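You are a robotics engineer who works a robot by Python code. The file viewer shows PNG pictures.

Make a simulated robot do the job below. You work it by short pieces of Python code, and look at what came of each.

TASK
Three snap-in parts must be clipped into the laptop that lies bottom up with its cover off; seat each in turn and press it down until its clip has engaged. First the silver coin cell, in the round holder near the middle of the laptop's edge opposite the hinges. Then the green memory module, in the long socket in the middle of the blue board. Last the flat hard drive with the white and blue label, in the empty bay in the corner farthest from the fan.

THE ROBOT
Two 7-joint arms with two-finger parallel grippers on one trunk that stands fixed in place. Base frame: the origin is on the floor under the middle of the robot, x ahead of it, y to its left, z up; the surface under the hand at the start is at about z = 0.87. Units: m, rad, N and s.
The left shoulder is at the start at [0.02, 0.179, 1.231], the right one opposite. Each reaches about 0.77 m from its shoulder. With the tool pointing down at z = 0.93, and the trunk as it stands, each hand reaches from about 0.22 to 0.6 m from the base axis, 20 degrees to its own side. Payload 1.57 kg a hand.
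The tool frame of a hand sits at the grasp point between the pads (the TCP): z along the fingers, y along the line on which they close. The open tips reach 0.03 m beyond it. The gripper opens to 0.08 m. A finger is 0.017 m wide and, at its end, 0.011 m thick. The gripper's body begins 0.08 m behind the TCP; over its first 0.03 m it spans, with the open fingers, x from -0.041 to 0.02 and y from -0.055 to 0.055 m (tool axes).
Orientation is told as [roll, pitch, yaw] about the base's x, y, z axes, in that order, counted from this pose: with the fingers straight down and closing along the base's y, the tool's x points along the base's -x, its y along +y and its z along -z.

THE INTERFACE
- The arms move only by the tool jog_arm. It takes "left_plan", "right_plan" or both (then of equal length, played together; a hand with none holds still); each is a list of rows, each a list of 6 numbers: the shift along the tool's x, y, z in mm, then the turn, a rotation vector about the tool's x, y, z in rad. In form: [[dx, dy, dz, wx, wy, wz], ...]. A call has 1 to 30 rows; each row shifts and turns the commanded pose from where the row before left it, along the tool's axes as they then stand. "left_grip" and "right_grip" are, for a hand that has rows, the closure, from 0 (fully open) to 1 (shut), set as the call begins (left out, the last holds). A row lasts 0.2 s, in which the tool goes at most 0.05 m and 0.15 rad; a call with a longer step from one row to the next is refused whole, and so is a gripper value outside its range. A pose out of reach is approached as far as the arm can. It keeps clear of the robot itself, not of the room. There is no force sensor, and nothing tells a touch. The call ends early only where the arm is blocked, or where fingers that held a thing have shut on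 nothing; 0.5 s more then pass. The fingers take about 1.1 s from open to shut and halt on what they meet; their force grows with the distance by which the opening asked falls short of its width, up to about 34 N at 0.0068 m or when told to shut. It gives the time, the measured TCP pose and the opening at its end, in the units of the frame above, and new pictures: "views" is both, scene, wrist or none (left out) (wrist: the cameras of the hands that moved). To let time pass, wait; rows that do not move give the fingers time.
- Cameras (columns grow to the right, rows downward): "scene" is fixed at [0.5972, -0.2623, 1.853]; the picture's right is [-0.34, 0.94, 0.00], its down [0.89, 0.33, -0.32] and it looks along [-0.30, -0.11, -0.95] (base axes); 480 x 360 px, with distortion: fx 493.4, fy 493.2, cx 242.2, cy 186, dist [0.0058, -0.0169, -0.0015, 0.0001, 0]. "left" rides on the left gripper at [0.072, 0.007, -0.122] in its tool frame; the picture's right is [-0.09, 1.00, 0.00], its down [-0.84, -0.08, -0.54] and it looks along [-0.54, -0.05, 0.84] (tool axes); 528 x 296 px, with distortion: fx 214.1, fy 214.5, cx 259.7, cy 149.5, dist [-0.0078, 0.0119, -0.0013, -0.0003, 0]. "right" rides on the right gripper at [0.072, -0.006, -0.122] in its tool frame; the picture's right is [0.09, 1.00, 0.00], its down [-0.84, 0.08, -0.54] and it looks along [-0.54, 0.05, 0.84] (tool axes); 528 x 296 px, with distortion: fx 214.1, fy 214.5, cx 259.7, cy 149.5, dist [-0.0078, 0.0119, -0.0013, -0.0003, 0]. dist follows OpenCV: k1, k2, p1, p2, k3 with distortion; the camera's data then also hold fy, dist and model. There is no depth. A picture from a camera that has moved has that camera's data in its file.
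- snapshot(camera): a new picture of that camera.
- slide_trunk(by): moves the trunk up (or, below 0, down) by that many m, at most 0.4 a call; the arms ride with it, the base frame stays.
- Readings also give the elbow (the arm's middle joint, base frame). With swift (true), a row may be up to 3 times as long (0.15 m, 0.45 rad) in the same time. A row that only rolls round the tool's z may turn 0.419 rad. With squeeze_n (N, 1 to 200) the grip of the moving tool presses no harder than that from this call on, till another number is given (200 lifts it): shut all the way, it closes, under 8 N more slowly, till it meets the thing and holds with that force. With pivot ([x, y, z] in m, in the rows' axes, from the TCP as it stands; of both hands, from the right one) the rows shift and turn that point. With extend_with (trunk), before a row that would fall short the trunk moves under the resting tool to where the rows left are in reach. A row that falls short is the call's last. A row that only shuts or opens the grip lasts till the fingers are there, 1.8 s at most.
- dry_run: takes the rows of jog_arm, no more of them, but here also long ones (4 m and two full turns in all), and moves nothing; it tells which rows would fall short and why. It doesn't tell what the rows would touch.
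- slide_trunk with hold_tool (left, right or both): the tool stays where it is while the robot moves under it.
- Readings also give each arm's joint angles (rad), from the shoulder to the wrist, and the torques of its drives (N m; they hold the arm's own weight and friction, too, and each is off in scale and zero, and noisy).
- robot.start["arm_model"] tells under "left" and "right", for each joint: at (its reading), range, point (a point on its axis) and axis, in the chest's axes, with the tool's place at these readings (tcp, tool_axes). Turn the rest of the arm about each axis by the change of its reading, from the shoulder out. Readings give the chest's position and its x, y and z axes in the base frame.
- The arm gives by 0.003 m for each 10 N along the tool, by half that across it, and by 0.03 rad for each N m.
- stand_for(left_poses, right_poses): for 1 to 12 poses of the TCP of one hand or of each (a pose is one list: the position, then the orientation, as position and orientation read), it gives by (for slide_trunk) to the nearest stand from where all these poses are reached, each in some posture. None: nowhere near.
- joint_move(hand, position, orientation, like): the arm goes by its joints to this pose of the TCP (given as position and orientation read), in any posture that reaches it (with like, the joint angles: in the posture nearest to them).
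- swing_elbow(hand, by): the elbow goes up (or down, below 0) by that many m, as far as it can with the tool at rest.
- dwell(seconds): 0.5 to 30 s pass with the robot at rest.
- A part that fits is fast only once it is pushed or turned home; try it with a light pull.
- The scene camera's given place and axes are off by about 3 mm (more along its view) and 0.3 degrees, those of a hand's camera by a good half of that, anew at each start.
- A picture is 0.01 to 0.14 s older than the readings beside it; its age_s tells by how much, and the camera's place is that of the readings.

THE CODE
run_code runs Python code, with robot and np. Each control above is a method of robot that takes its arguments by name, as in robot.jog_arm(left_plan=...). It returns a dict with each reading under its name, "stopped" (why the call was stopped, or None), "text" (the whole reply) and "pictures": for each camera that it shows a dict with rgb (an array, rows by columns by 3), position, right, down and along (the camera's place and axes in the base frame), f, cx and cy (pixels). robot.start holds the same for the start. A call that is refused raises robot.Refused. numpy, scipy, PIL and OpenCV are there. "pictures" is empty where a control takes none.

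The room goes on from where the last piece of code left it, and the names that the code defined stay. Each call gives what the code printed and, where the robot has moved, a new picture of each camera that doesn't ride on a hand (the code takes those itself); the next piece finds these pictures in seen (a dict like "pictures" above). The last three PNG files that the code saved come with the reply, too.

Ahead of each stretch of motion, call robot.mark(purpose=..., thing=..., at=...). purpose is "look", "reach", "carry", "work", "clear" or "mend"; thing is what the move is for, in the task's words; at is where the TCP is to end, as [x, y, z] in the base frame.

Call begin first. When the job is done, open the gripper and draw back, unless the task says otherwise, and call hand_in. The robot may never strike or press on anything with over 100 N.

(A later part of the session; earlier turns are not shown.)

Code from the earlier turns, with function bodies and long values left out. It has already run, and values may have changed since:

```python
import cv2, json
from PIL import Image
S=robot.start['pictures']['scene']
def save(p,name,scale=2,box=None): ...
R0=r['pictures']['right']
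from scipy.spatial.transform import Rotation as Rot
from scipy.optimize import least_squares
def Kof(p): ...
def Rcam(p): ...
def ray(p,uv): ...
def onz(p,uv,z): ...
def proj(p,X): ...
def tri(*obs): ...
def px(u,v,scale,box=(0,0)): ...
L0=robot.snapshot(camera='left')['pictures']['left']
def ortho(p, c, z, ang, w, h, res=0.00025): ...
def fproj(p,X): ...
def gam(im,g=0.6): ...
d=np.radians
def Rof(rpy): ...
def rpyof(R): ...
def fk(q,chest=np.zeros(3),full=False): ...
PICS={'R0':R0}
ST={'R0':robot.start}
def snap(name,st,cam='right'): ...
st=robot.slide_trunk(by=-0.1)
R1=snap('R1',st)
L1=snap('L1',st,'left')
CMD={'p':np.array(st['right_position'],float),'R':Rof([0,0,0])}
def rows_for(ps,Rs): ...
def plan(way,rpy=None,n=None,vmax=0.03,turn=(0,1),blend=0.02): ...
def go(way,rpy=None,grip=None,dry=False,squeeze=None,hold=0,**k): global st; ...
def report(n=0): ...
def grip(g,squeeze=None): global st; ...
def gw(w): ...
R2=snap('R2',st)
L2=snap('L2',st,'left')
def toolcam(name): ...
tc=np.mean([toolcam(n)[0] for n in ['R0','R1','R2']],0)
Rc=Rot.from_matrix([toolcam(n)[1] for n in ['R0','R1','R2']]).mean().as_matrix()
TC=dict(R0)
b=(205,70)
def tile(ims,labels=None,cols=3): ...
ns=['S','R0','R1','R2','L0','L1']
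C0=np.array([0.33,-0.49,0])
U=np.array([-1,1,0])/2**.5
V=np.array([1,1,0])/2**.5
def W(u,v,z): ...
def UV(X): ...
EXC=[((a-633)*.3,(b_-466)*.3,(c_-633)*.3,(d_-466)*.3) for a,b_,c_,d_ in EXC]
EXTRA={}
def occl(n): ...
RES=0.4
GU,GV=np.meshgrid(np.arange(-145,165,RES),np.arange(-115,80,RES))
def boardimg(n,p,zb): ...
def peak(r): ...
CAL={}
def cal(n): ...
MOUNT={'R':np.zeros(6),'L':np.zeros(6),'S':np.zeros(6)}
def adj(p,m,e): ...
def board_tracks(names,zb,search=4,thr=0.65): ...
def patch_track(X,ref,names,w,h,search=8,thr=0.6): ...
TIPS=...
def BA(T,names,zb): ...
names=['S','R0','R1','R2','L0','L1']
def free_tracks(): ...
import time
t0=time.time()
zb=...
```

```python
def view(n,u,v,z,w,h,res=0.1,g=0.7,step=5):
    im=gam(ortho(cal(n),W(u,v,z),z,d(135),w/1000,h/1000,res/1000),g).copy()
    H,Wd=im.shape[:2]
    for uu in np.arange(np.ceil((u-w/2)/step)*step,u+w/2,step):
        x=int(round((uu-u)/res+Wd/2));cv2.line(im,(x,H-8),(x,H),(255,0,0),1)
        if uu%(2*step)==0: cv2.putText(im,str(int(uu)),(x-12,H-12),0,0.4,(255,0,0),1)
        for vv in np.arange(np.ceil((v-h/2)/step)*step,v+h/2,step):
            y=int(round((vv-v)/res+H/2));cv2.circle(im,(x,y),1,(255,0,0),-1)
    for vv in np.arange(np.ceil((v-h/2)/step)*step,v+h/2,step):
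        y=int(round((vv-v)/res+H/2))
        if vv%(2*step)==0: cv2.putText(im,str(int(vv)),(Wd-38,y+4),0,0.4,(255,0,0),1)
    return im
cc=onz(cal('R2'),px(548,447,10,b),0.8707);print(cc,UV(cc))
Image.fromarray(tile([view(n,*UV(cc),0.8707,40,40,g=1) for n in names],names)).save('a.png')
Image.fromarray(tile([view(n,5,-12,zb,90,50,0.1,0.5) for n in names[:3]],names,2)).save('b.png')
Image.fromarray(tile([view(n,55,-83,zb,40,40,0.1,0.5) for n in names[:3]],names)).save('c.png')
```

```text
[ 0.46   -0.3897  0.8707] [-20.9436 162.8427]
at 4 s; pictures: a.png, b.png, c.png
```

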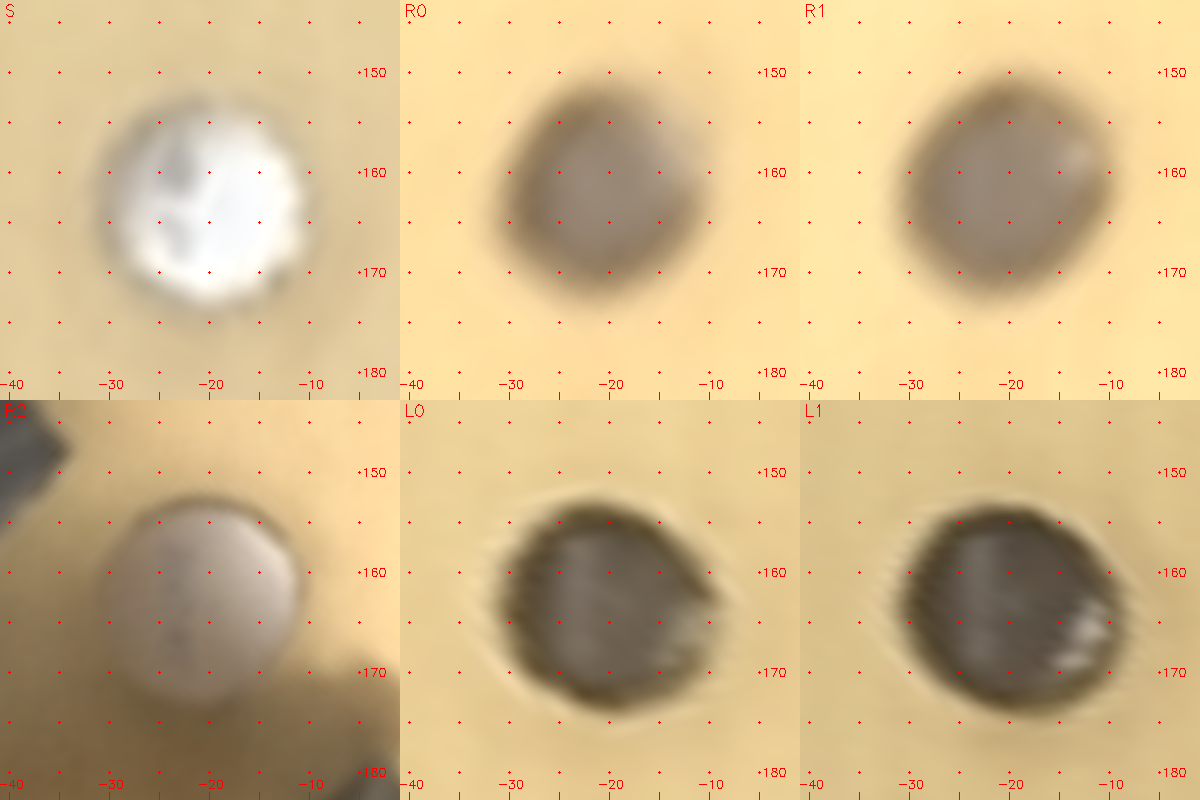

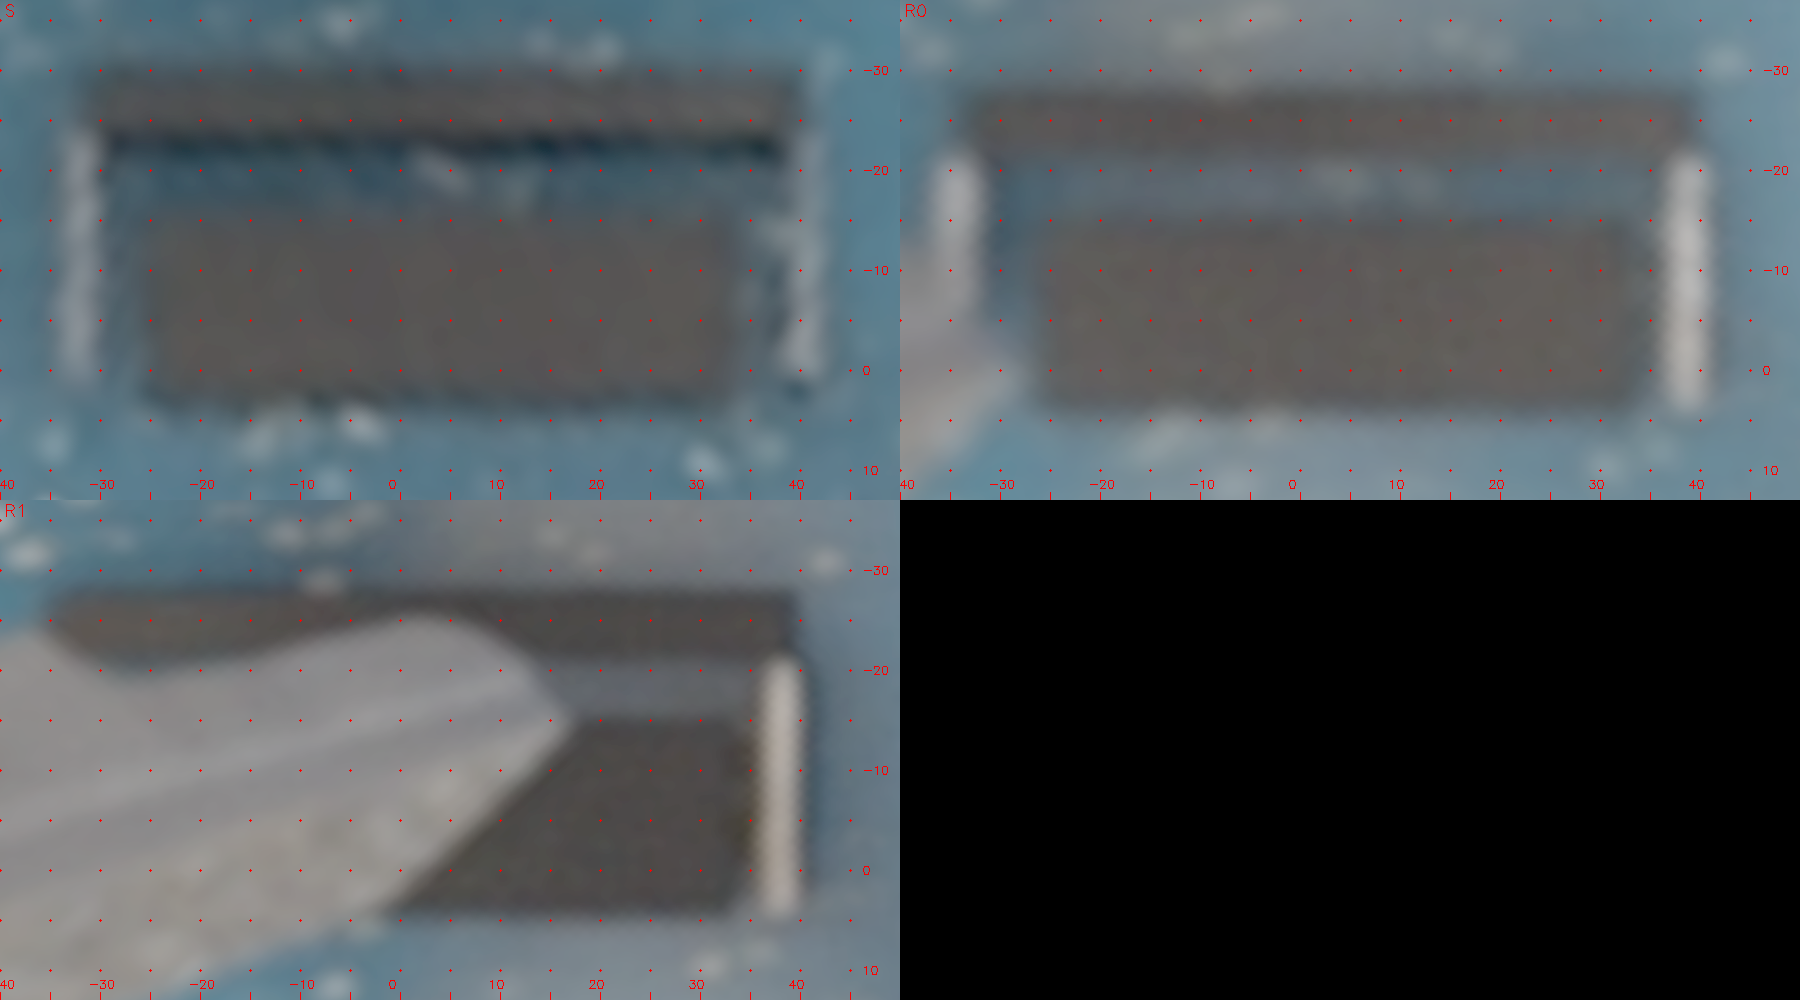

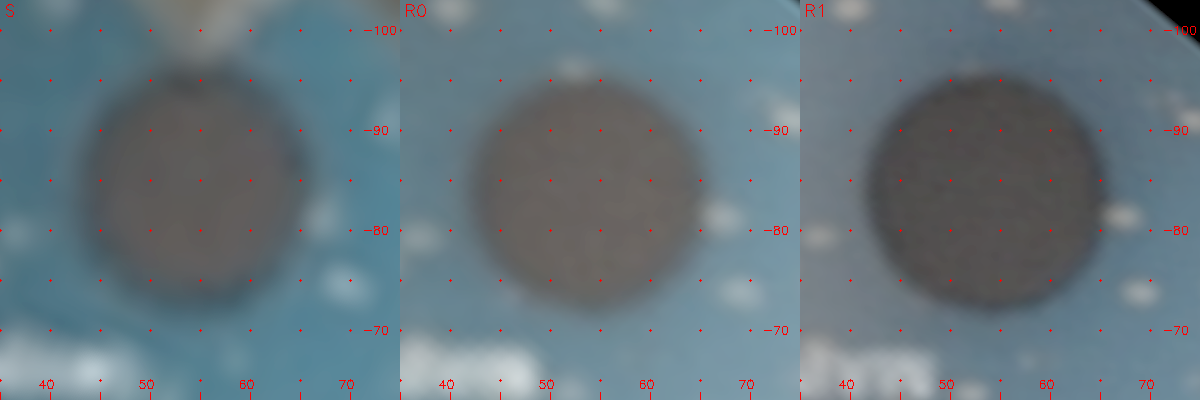

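```python
CMD['p']=np.array([0.4560,-0.3887,0.9239])
robot.mark(purpose='reach',thing='silver coin cell',at=[0.4599,-0.3895,0.898])
go([[0.4599,-0.3895,0.910],[0.4599,-0.3895,0.898]],n=5)
R3=snap('R3',st);save(R3,'r2.png',10,(205,70,325,170))
L3=snap('L3',st,'left');save(L3,'l.png',16,(0,60,60,120))
```

```text
t 5.2 rows 5 stopped None cmd [ 0.4599 -0.3895  0.898 ] pos [0.4609, -0.3906, 0.9002] err mm [ 1.  -1.1  2.2] rpy [0.001, -0.002, 0.001] gap 0.0357 
   tq [9.06, 6.76, 3.94, -1.85, 0.11, 0.14, -0.03] q [-1.073, 2.279, 0.579, 1.243, 2.108, -1.148, 0.099] chest [-0.0001, -0.0006, 1.1308]
at 5 s; pictures: scene, r2.png, l.png
```

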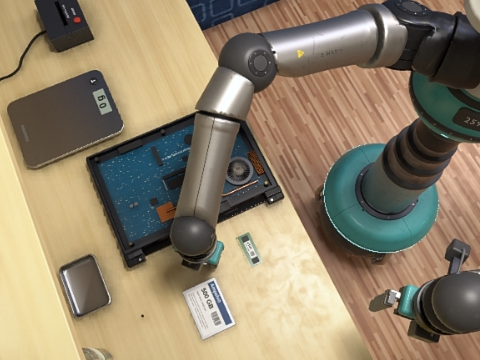

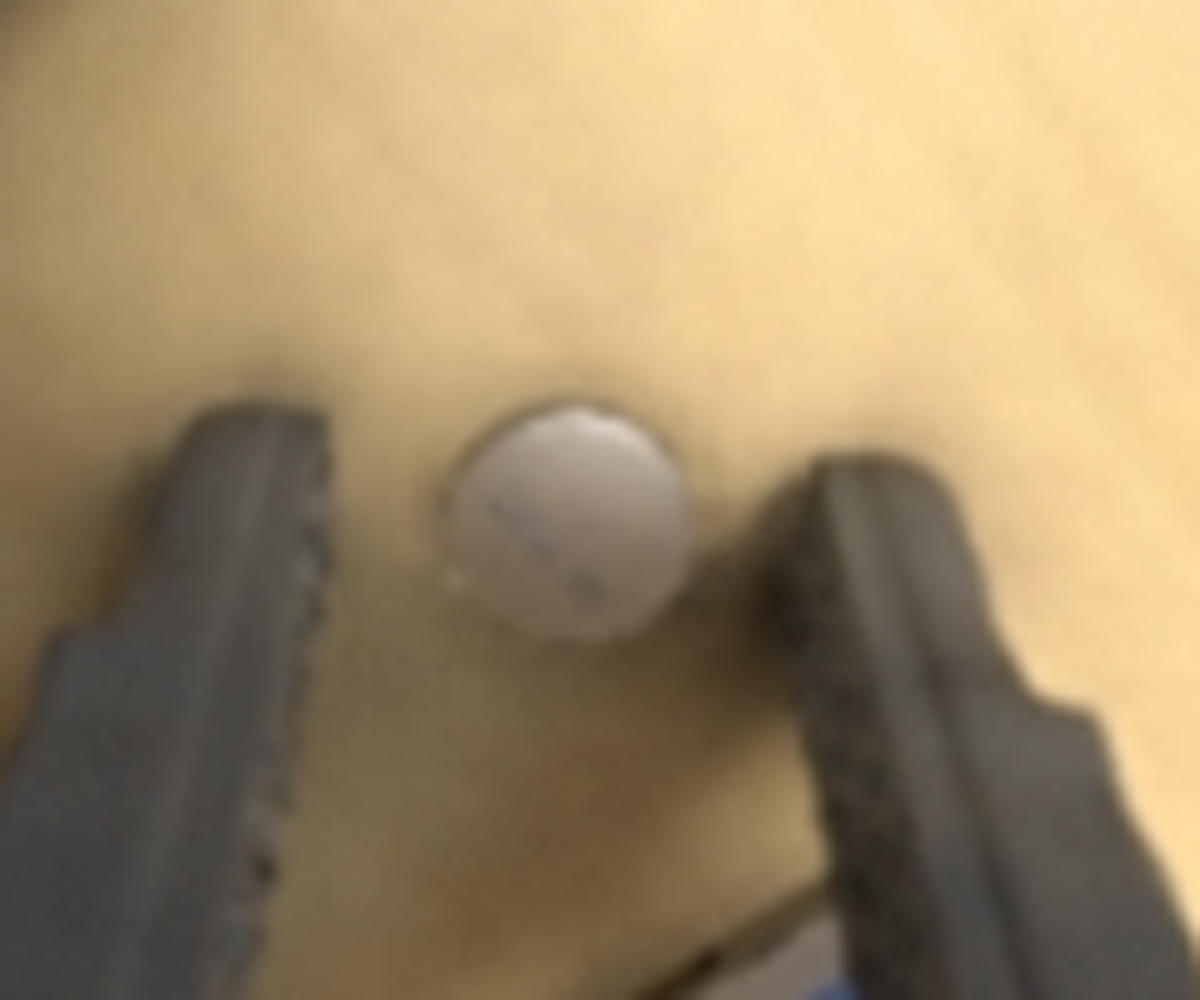

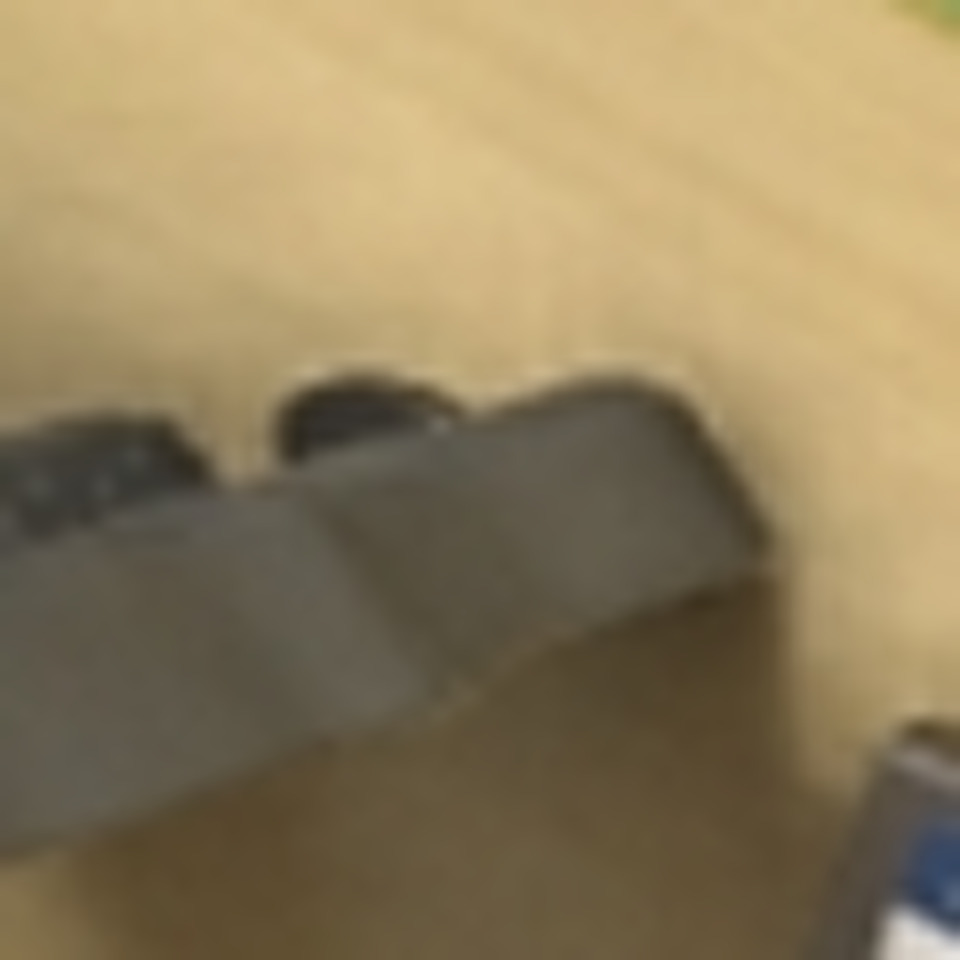

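```python
print(R3['position'],R2['position'])
def tcp_of(n):
    q=cal(n);t=adj(TC,MOUNT['R'],np.zeros(6));R=Rcam(q)@Rcam(t).T
    return np.array(q['position'])-R@t['position'],R
def free_tracks(ex=['R3']):
    F=[]
    for dv in(-20,0,20): F.append(patch_track(np.array([0.4085,-0.312,0.8712])+V*dv/1000,'R2',['S','L0','L1']+ex,22,22,4))
    h=np.array([0.541,-0.347,0.875])
    for du,dv,ref,ns in[(-12,-28,'R2',['S','L0','L1','R0']+ex),(16,-28,'L1',['S','L0','R0']),(14,28,'L1',['S','L0','R0']),(-14,28,'L1',['L0','R0'])]:
        F.append(patch_track(h+(U*du+V*dv)/1000,ref,ns,24,24,4))
    return F
names=['S','R0','R1','R2','R3','L0','L1']
F=free_tracks();T=board_tracks(names[:5],zb,search=3)+F
zb,P=BA(T,names,zb);print(P[-len(F):])
for n in ['R0','R1','R2','R3']:
    p_,R_=tcp_of(n);print(n,p_,rpyof(R_),ST[n]['right_position'],fk(ST[n]['right_joint angles'],np.array(ST[n]['chest position']))[0])
def Jv(s):
    P_,Rt,ax,pt=fk(s['right_joint angles'],full=True);P_=P_+Rt[:,2]*0.03
    return np.cross(ax,P_-pt)
print(Jv(st))
```

```text
[ 0.3882 -0.3952  1.0212] [ 0.3853 -0.3948  1.0449]
code10:26: RuntimeWarning: overflow encountered in cast
  uv=fproj(p,X.reshape(-1,3)).reshape(GU.shape+(2,)).astype(np.float32)
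S 61 rms 0.10 [-0.   0.   0.   0.1 -0.1 -0.1]
R0 54 rms 0.05 [ 0.3  0.2  0.5  0.1 -0.4 -0.1]
R1 47 rms 0.04 [ 0.2 -0.7 -0.2 -0.2  0.  -0.2]
R2 10 rms 0.07 [-0.5  0.6  0.1  0.2  0.   0.6]
R3 9 rms 0.06 [-0.2 -0.2 -0.3  0.1  0.2 -0.6]
L0 7 rms 0.05 [ 0.2  0.3 -0.3  0.5 -0.2  0.1]
L1 7 rms 0.05 [-0.  -0.2  0.3 -0.4  0.1  0.1]
zb 0.8856268456396146 +- 0.0014018015519517693 tip [0.0078 0.0007] {'R': array([-1.8, -0.6, -1.1, -3.1, -0.6,  2.5]), 'L': array([ 0.7,  1.5,  1.5, -1. ,  2.8, -2. ]), 'S': array([ 0.6, -0.3, -1.6, -3.7,  4.1,  3.7])}
[[ 0.3944 -0.3261  0.8712]
 [ 0.4085 -0.312   0.8713]
 [ 0.4226 -0.2977  0.8712]
 [ 0.5301 -0.3749  0.875 ]
 [ 0.5101 -0.3556  0.875 ]
 [ 0.551  -0.3176  0.8746]
 [ 0.5709 -0.3371  0.8749]]
R0 [ 0.2815 -0.4302  1.0932] [ 0.0009 -0.0011  0.0004] [0.2815, -0.4305, 1.0935] [ 0.2812 -0.4305  1.0933]
R1 [ 0.2816 -0.4305  0.9948] [ 0.0003 -0.0017 -0.0002] [0.281, -0.4299, 0.9945] [ 0.2822 -0.4309  0.9934]
R2 [ 0.4562 -0.3886  0.924 ] [-0.0002  0.0004  0.0011] [0.4567, -0.3891, 0.9236] [ 0.4567 -0.3892  0.9229]
R3 [ 0.4598 -0.3899  0.9001] [-0.0004 -0.0028  0.0011] [0.4609, -0.3906, 0.9002] [ 0.4608 -0.3895  0.8994]
[[ 0.2614  0.      0.441 ]
 [ 0.1842  0.2627  0.1001]
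 [ 0.2636  0.2864  0.2151]
 [-0.1844  0.2984 -0.1373]
 [-0.0222  0.2178  0.0001]
 [ 0.2388  0.0243  0.0005]
 [ 0.0001  0.      0.    ]]
at 5 s; pictures: none, as the robot has not moved
```

```python
robot.mark(purpose='reach',thing='silver coin cell',at=[0.4599,-0.3895,0.900])
go([[0.4599,-0.3895,0.8990]],n=2,hold=3,grip=1,squeeze=14)
R4=snap('R4',st);save(R4,'r2.png',10,(205,70,325,170));print(R4['position'])
L4=snap('L4',st,'left');save(L4,'l.png',16,(0,60,60,120))
```

```text
t 7.4 rows 5 stopped None cmd [ 0.4599 -0.3895  0.899 ] pos [0.4603, -0.389, 0.8992] err mm [0.4 0.5 0.2] rpy [0.001, 0.0, 0.001] gap 0.0186 
   tq [9.55, 5.87, 3.85, -1.95, -0.3, 0.19, -0.01] q [-1.075, 2.281, 0.579, 1.241, 2.11, -1.15, 0.101] chest [-0.0, -0.0005, 1.1308]
[ 0.3874 -0.3951  1.022 ]
at 7 s; pictures: scene, r2.png, l.png
```

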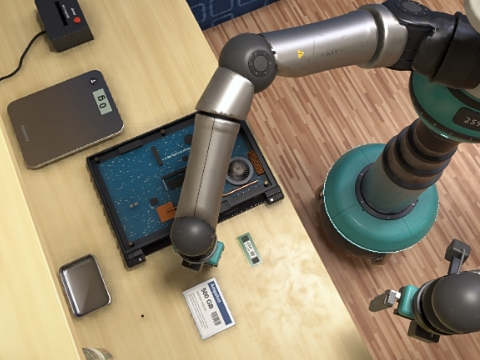

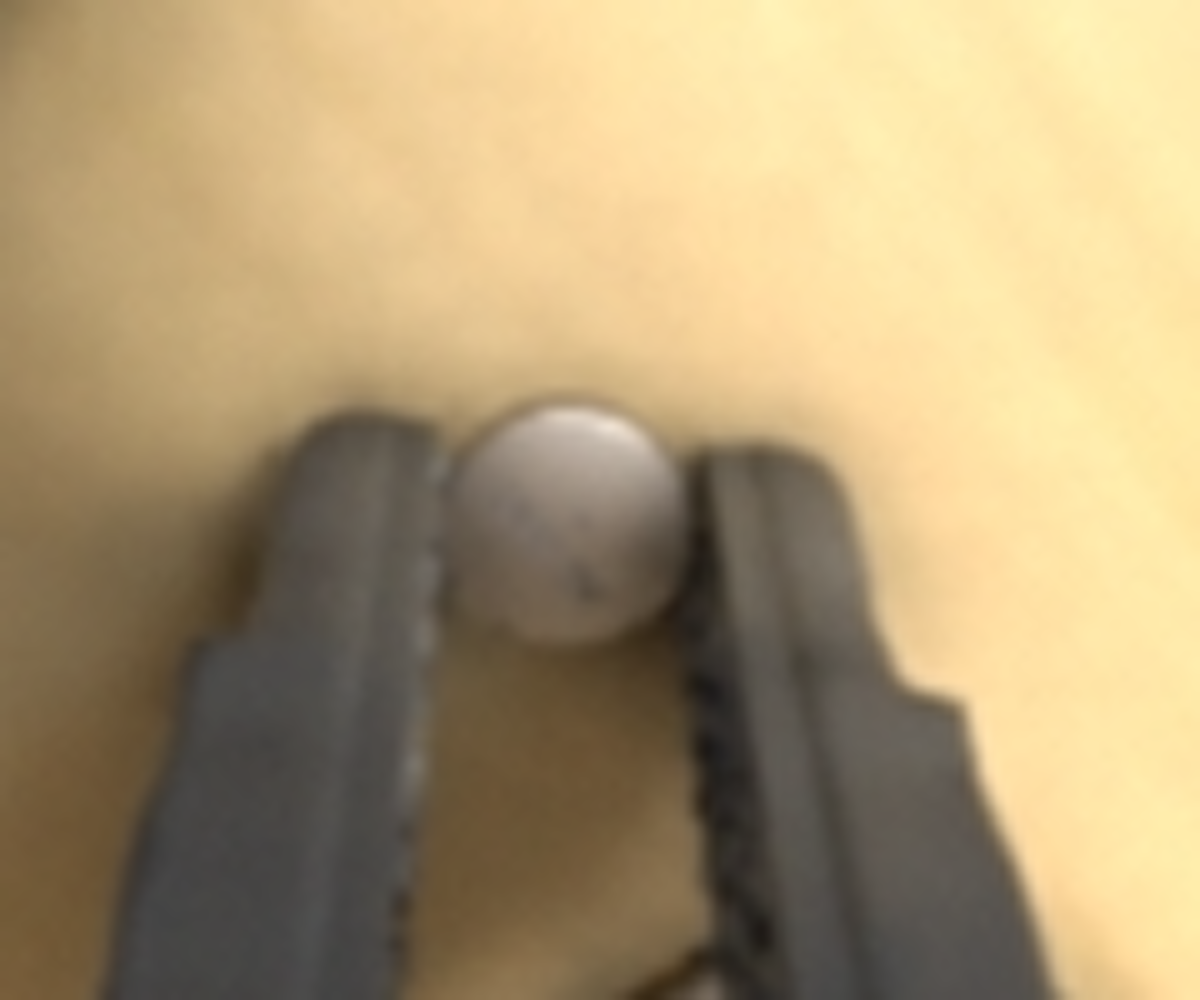

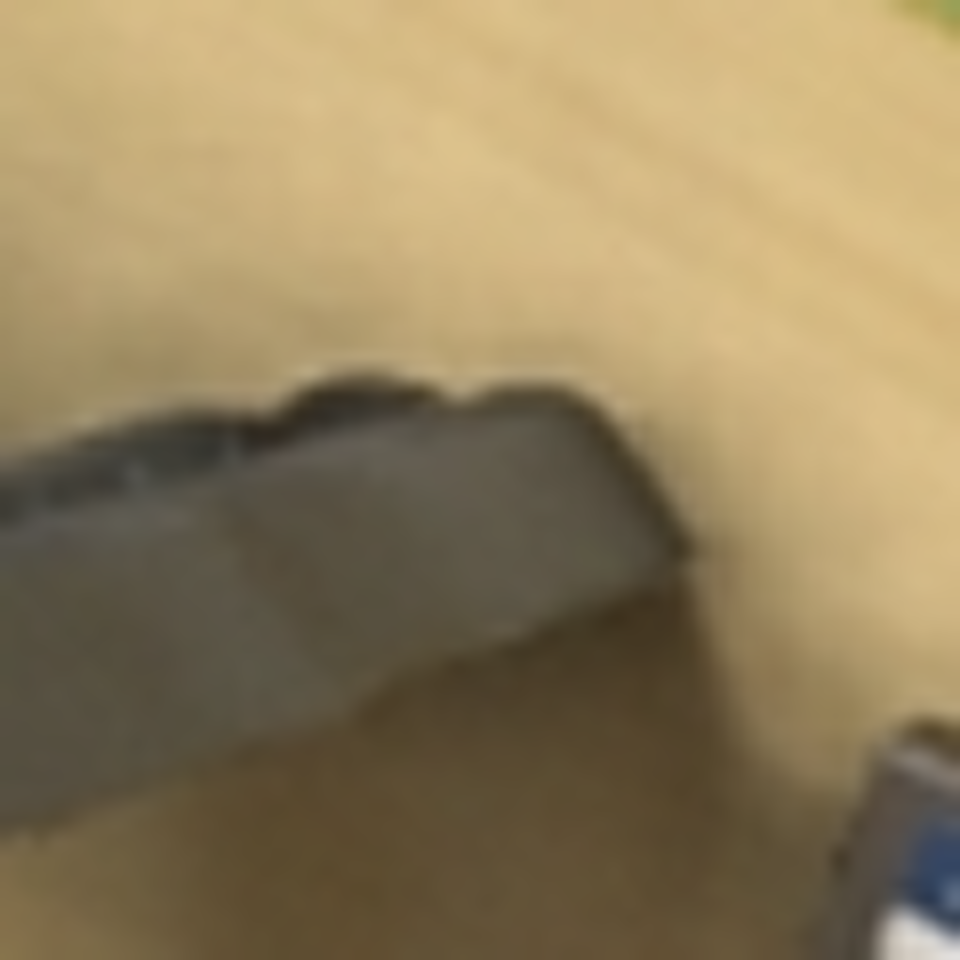

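```python
H=W(53.9,-83.8,0);print(H)
robot.mark(purpose='carry',thing='silver coin cell',at=[H[0],H[1],0.919])
way=[[0.4599,-0.3895,0.968],[H[0],H[1],0.968],[H[0],H[1],0.930]]
print(go(way,dry=True,vmax=0.035,blend=0.035))
go(way,vmax=0.035,blend=0.035)
R5=snap('R5',st);save(R5,'r.png',3);save(R5,'r2.png',10,(205,70,325,170))
```

```text
[ 0.2326 -0.5111  0.    ]
every row is in reach
t 10.9 rows 16 stopped None cmd [ 0.2326 -0.5111  0.93  ] pos [0.232, -0.5107, 0.93] err mm [-0.6  0.4  0. ] rpy [0.001, 0.0, 0.001] gap 0.0186 
   tq [2.7, 12.41, 5.76, 0.93, -0.09, -0.03, -0.02] q [-0.744, 1.218, 1.038, 1.794, 1.368, -1.876, -0.086] chest [-0.0003, -0.001, 1.1315]
at 11 s; pictures: scene, r.png, r2.png
```

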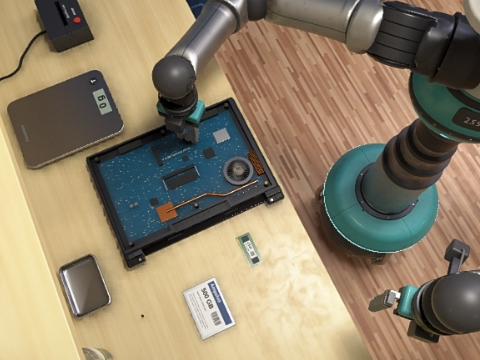

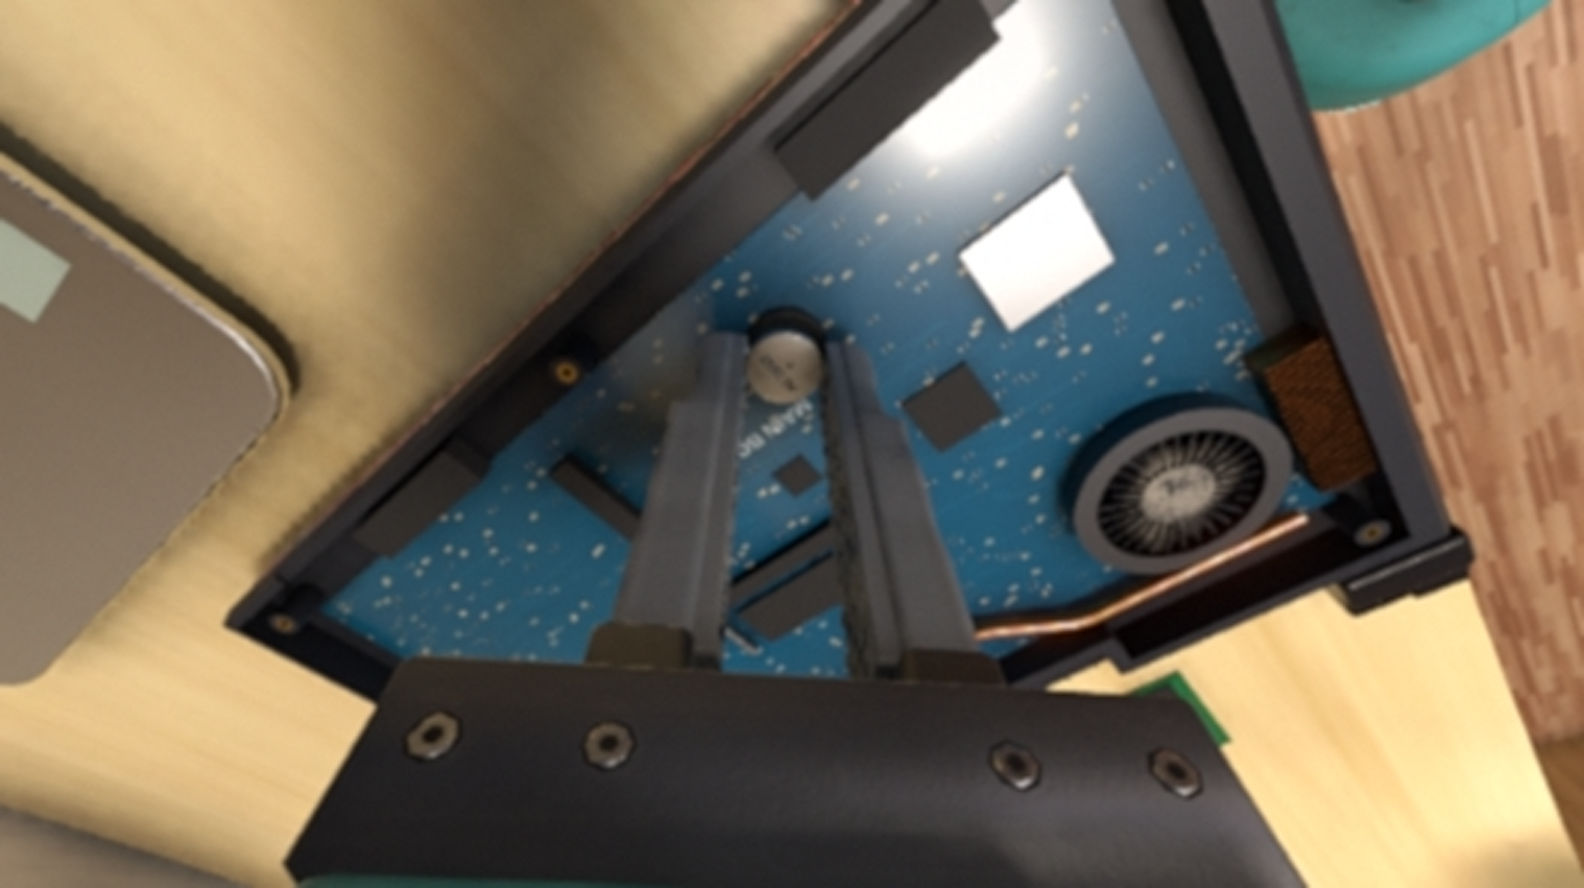

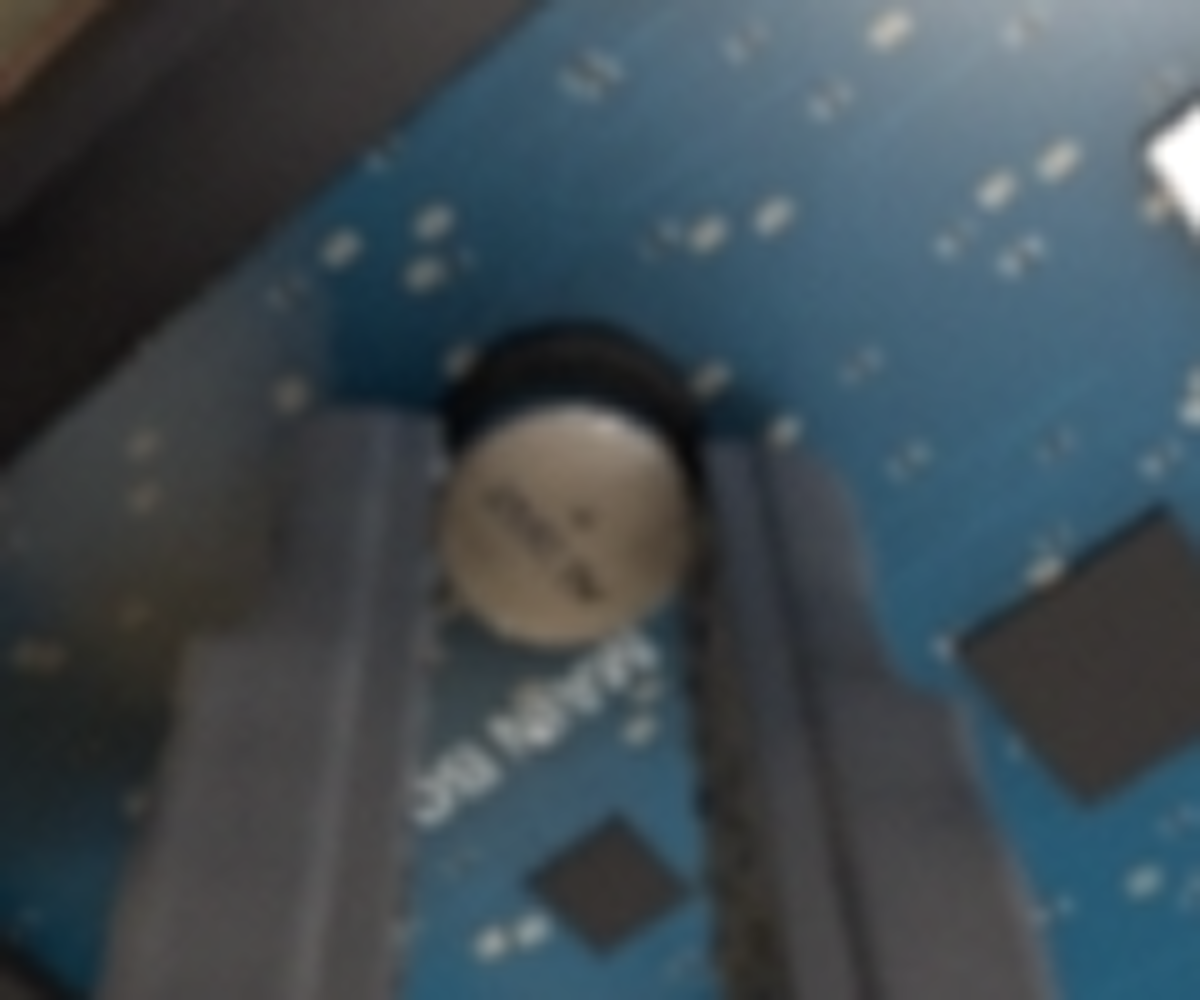

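```python
import warnings;warnings.filterwarnings('ignore')
EXTRA['R5']=[[(245,105),(280,105),(280,140),(245,140)]]
BN=['S','R0','R1','R2','R3','R4','R5']
FT=free_tracks(['R3','R4'])
def rebundle():
    global zb,P
    T=board_tracks(BN,zb,search=3)+FT
    zb,P=BA(T,BN+['L0','L1'],zb)
rebundle();print(P[-7:])
for n in BN[1:]:
    p_,R_=tcp_of(n);print(n,p_,rpyof(R_),ST[n]['right_position'])
zt=P[-1,2]-0.0071
dzc=tcp_of('R4')[0][2]-(zt+0.0032);print('table',zt,'coin top below tcp',dzc)
zc=tcp_of('R5')[0][2]-dzc
Image.fromarray(tile([view('R5',55,-83,zc,40,40,0.07,0.7),view('R5',55,-83,zb,40,40,0.07,0.5),view('R1',55,-83,zb+0.0005,40,40,0.07,0.5)],['coin','R5','R1'])).save('c.png')
```

```text
S 61 rms 0.10 [-0.   0.   0.   0.1 -0.1 -0.1]
R0 55 rms 0.06 [ 0.3 -0.   0.4 -0.2 -0.4  0.1]
R1 47 rms 0.05 [ 0.1 -0.8 -0.2 -0.5  0.   0.1]
R2 10 rms 0.06 [-0.8  0.6  0.3  0.2  0.1  0.7]
R3 9 rms 0.04 [-0.5 -0.2 -0.1  0.1  0.3 -0.7]
R4 8 rms 0.03 [ 0.8  0.1 -0.7  0.  -0.2  0.2]
R5 14 rms 0.06 [-0.1  0.4  0.3  0.6  0.  -0.5]
L0 7 rms 0.05 [ 0.2  0.3 -0.3  0.5 -0.1  0.1]
L1 7 rms 0.05 [-0.  -0.2  0.3 -0.4  0.1  0.1]
zb 0.8857982382225871 +- 0.0013400922438595714 tip [0.0077 0.0007] {'R': array([-2.1, -0.6, -1.1, -3.3,  0.9,  2.9]), 'L': array([ 0.4,  1.4,  1.4, -0.6,  2.7, -2.2]), 'S': array([ 0.5, -0.5, -0.2, -3.7,  4.1,  3.1])}
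[[ 0.394  -0.3263  0.8716]
 [ 0.4081 -0.3122  0.8718]
 [ 0.4222 -0.298   0.8717]
 [ 0.5294 -0.3751  0.8755]
 [ 0.5096 -0.3556  0.8755]
 [ 0.5504 -0.3176  0.8751]
 [ 0.5702 -0.3371  0.8754]]
R0 [ 0.2815 -0.4305  1.0931] [ 0.0006 -0.0011  0.0006] [0.2815, -0.4305, 1.0935]
R1 [ 0.2815 -0.4307  0.9949] [ 0.     -0.0017  0.0001] [0.281, -0.4299, 0.9945]
R2 [ 0.4559 -0.3886  0.9242] [-0.0001  0.0005  0.0011] [0.4567, -0.3891, 0.9236]
R3 [ 0.4595 -0.3899  0.9003] [-0.0004 -0.0028  0.0009] [0.4609, -0.3906, 0.9002]
R4 [ 0.4598 -0.3893  0.9004] [ 0.0015 -0.0013  0.0005] [0.4603, -0.389, 0.8992]
R5 [ 0.2325 -0.5113  0.9296] [ 0.     -0.0004  0.0003] [0.232, -0.5107, 0.93]
table 0.8682914548403041 coin top below tcp 0.02889675015767834
at 11 s; pictures: c.png
```

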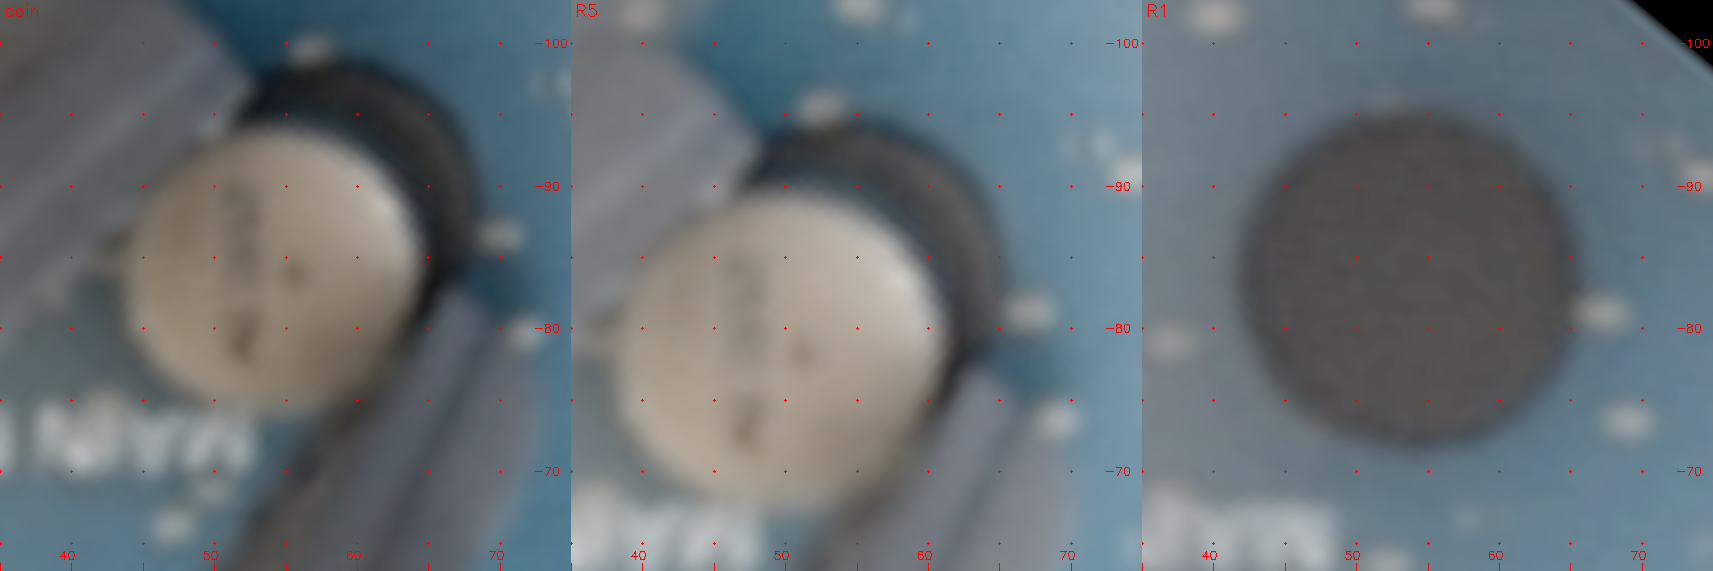

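```python
H=CMD['p']+U*(-0.0002)+V*0.0002
robot.mark(purpose='carry',thing='silver coin cell',at=[H[0],H[1],0.919])
go([[H[0],H[1],0.9188]],n=4)
R6=snap('R6',st);save(R6,'r2.png',10,(205,70,325,170))
def locate(n,refs=['R0','R1','R5']):
    # pose of one new picture against the fixed board map
    CAL.pop(n,None)
    for it in range(2):
        T=[t for t in board_tracks([n]+refs,zb,search=3) if n in t[1]]
        Xs=np.array([np.mean([onz(cal(k),uv,zb) for k,uv in t[1].items() if k!=n],0) for t in T]);ob=np.array([t[1][n] for t in T])
        f=lambda e:np.r_[(fproj(adj(PICS[n],MOUNT['R'],e),Xs)-ob).ravel()/0.08,e/np.array([.0005]*3+[.0008]*3)]
        s=least_squares(f,np.zeros(6),x_scale=1e-3,loss='soft_l1',f_scale=2);CAL[n]=adj(PICS[n],MOUNT['R'],s.x)
    p_,R_=tcp_of(n);print(n,len(T),'rms %.2f'%(np.sqrt(np.mean(s.fun[:-6]**2))*.08),'tcp',p_,'uv',np.round(UV(p_+R_[:,2]*.03),2),'rpy',rpyof(R_));return p_,R_
EXTRA['R6']=EXTRA['R5'];p_,_=locate('R6')
Image.fromarray(tile([view('R6',55,-83,p_[2]-dzc,40,40,0.07,0.7),view('R1',55,-83,zb+0.0005,40,40,0.07,0.5)],['coin','R1'],2)).save('c.png')
```

```text
t 12.1 rows 4 stopped None cmd [ 0.2329 -0.5111  0.9188] pos [0.2331, -0.511, 0.918] err mm [ 0.2  0.1 -0.8] rpy [0.001, -0.002, 0.001] gap 0.0186 
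   tq [2.35, 12.52, 5.44, 0.59, 0.0, -0.01, -0.05] q [-0.747, 1.206, 1.012, 1.796, 1.356, -1.848, -0.087] chest [-0.0003, -0.001, 1.1315]
R6 13 rms 0.10 tcp [ 0.2323 -0.5111  0.9188] uv [ 54.1  -83.92] rpy [-0.0002 -0.002   0.0001]
at 12 s; pictures: scene, r2.png, c.png
```

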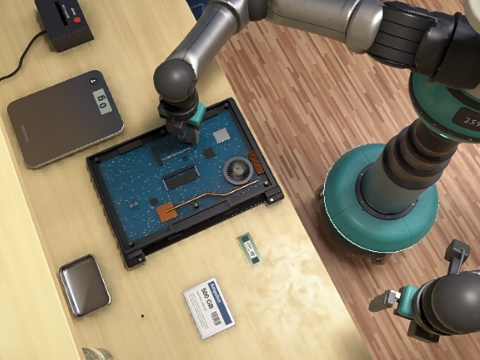

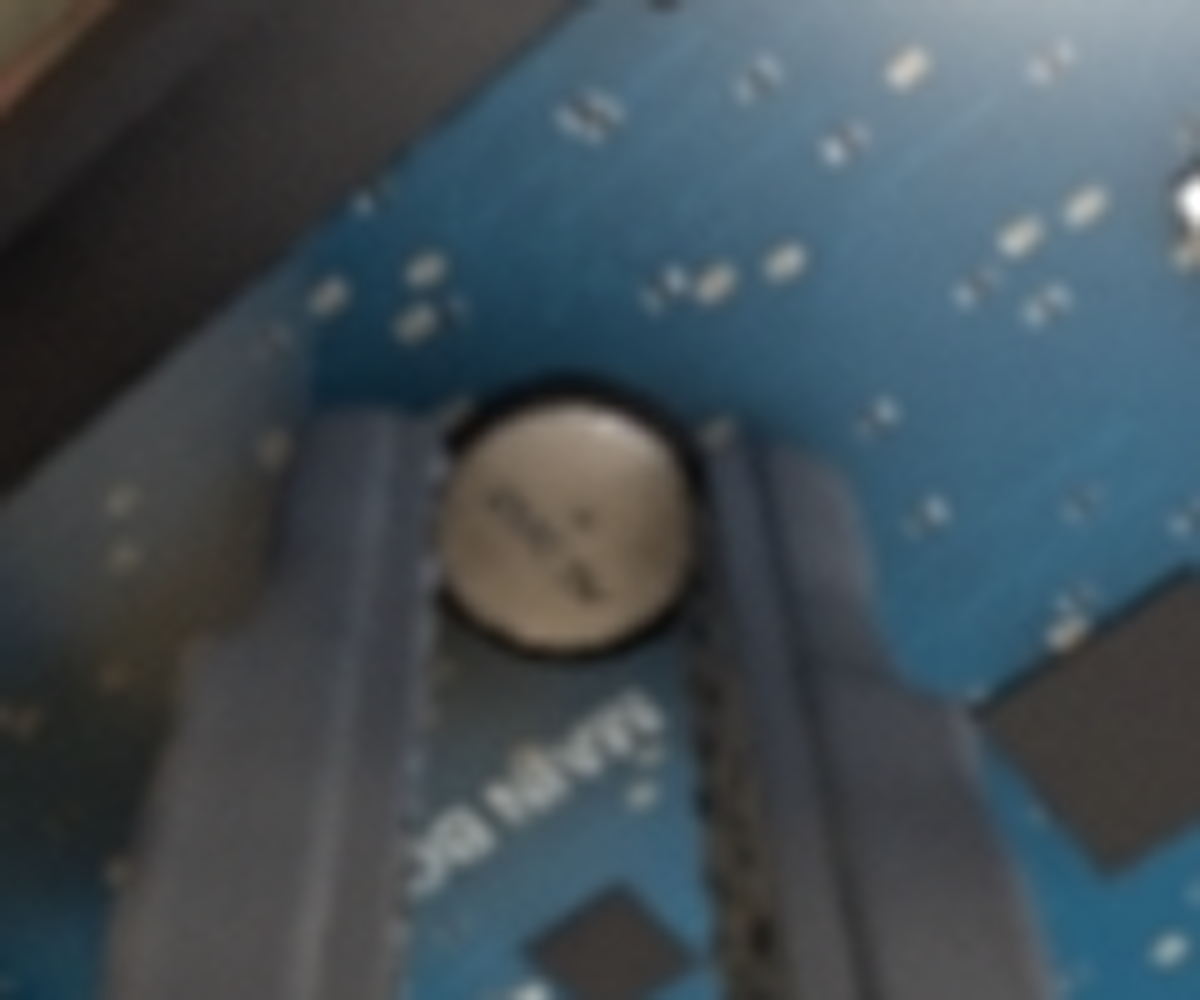

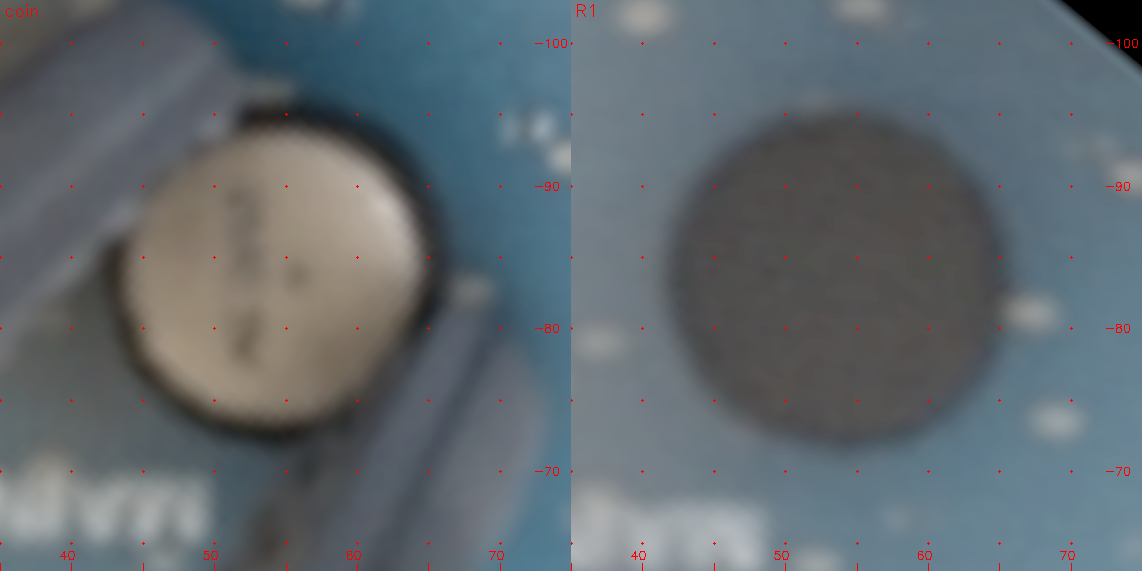

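```python
H=CMD['p']+np.array([0.0006,0,0])
go([[H[0],H[1],0.9180]],n=2)
R7=snap('R7',st);EXTRA['R7']=EXTRA['R5'];locate('R7')
robot.mark(purpose='clear',thing='silver coin cell',at=[H[0],H[1],0.928])
grip(gw(0.028))
go([[H[0],H[1],0.928]],n=3)
R8=snap('R8',st);EXTRA['R8']=EXTRA['R5'];locate('R8');save(R8,'r2.png',10,(205,70,325,170))
Image.fromarray(tile([view('R8',55,-83,zb+0.004,40,40,0.07,0.7),view('R1',55,-83,zb+0.0005,40,40,0.07,0.5)],['coin','R1'],2)).save('c.png')
```

```text
t 12.8 rows 2 stopped None cmd [ 0.2335 -0.5111  0.918 ] pos [0.2331, -0.511, 0.9177] err mm [-0.4  0.1 -0.3] rpy [0.001, -0.002, 0.001] gap 0.0186 
   tq [2.41, 12.19, 5.03, 0.46, 0.05, -0.06, -0.04] q [-0.747, 1.206, 1.011, 1.796, 1.354, -1.847, -0.089] chest [-0.0004, -0.0009, 1.1316]
R7 13 rms 0.11 tcp [ 0.2323 -0.5111  0.9186] uv [ 54.12 -83.99] rpy [-0.0003 -0.0022  0.    ]
t 13.3 rows 1 stopped None cmd [ 0.2335 -0.5111  0.918 ] pos [0.2327, -0.5105, 0.9162] err mm [-0.8  0.6 -1.8] rpy [0.001, -0.002, 0.001] gap 0.0279 
   tq [2.29, 12.68, 5.51, 0.67, 0.01, -0.09, -0.04] q [-0.747, 1.204, 1.009, 1.796, 1.354, -1.845, -0.089] chest [-0.0003, -0.001, 1.1315]
t 14.2 rows 3 stopped None cmd [ 0.2335 -0.5111  0.928 ] pos [0.2346, -0.51, 0.9283] err mm [1.1 1.1 0.3] rpy [0.001, -0.002, 0.001] gap 0.0279 
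   tq [3.06, 12.88, 5.55, 0.59, 0.02, -0.15, -0.04] q [-0.737, 1.215, 1.031, 1.798, 1.365, -1.874, -0.084] chest [-0.0003, -0.001, 1.1315]
R8 11 rms 0.08 tcp [ 0.2328 -0.5107  0.9283] uv [ 54.08 -83.31] rpy [ 0.0002 -0.0029  0.001 ]
at 14 s; pictures: scene, r2.png, c.png
```

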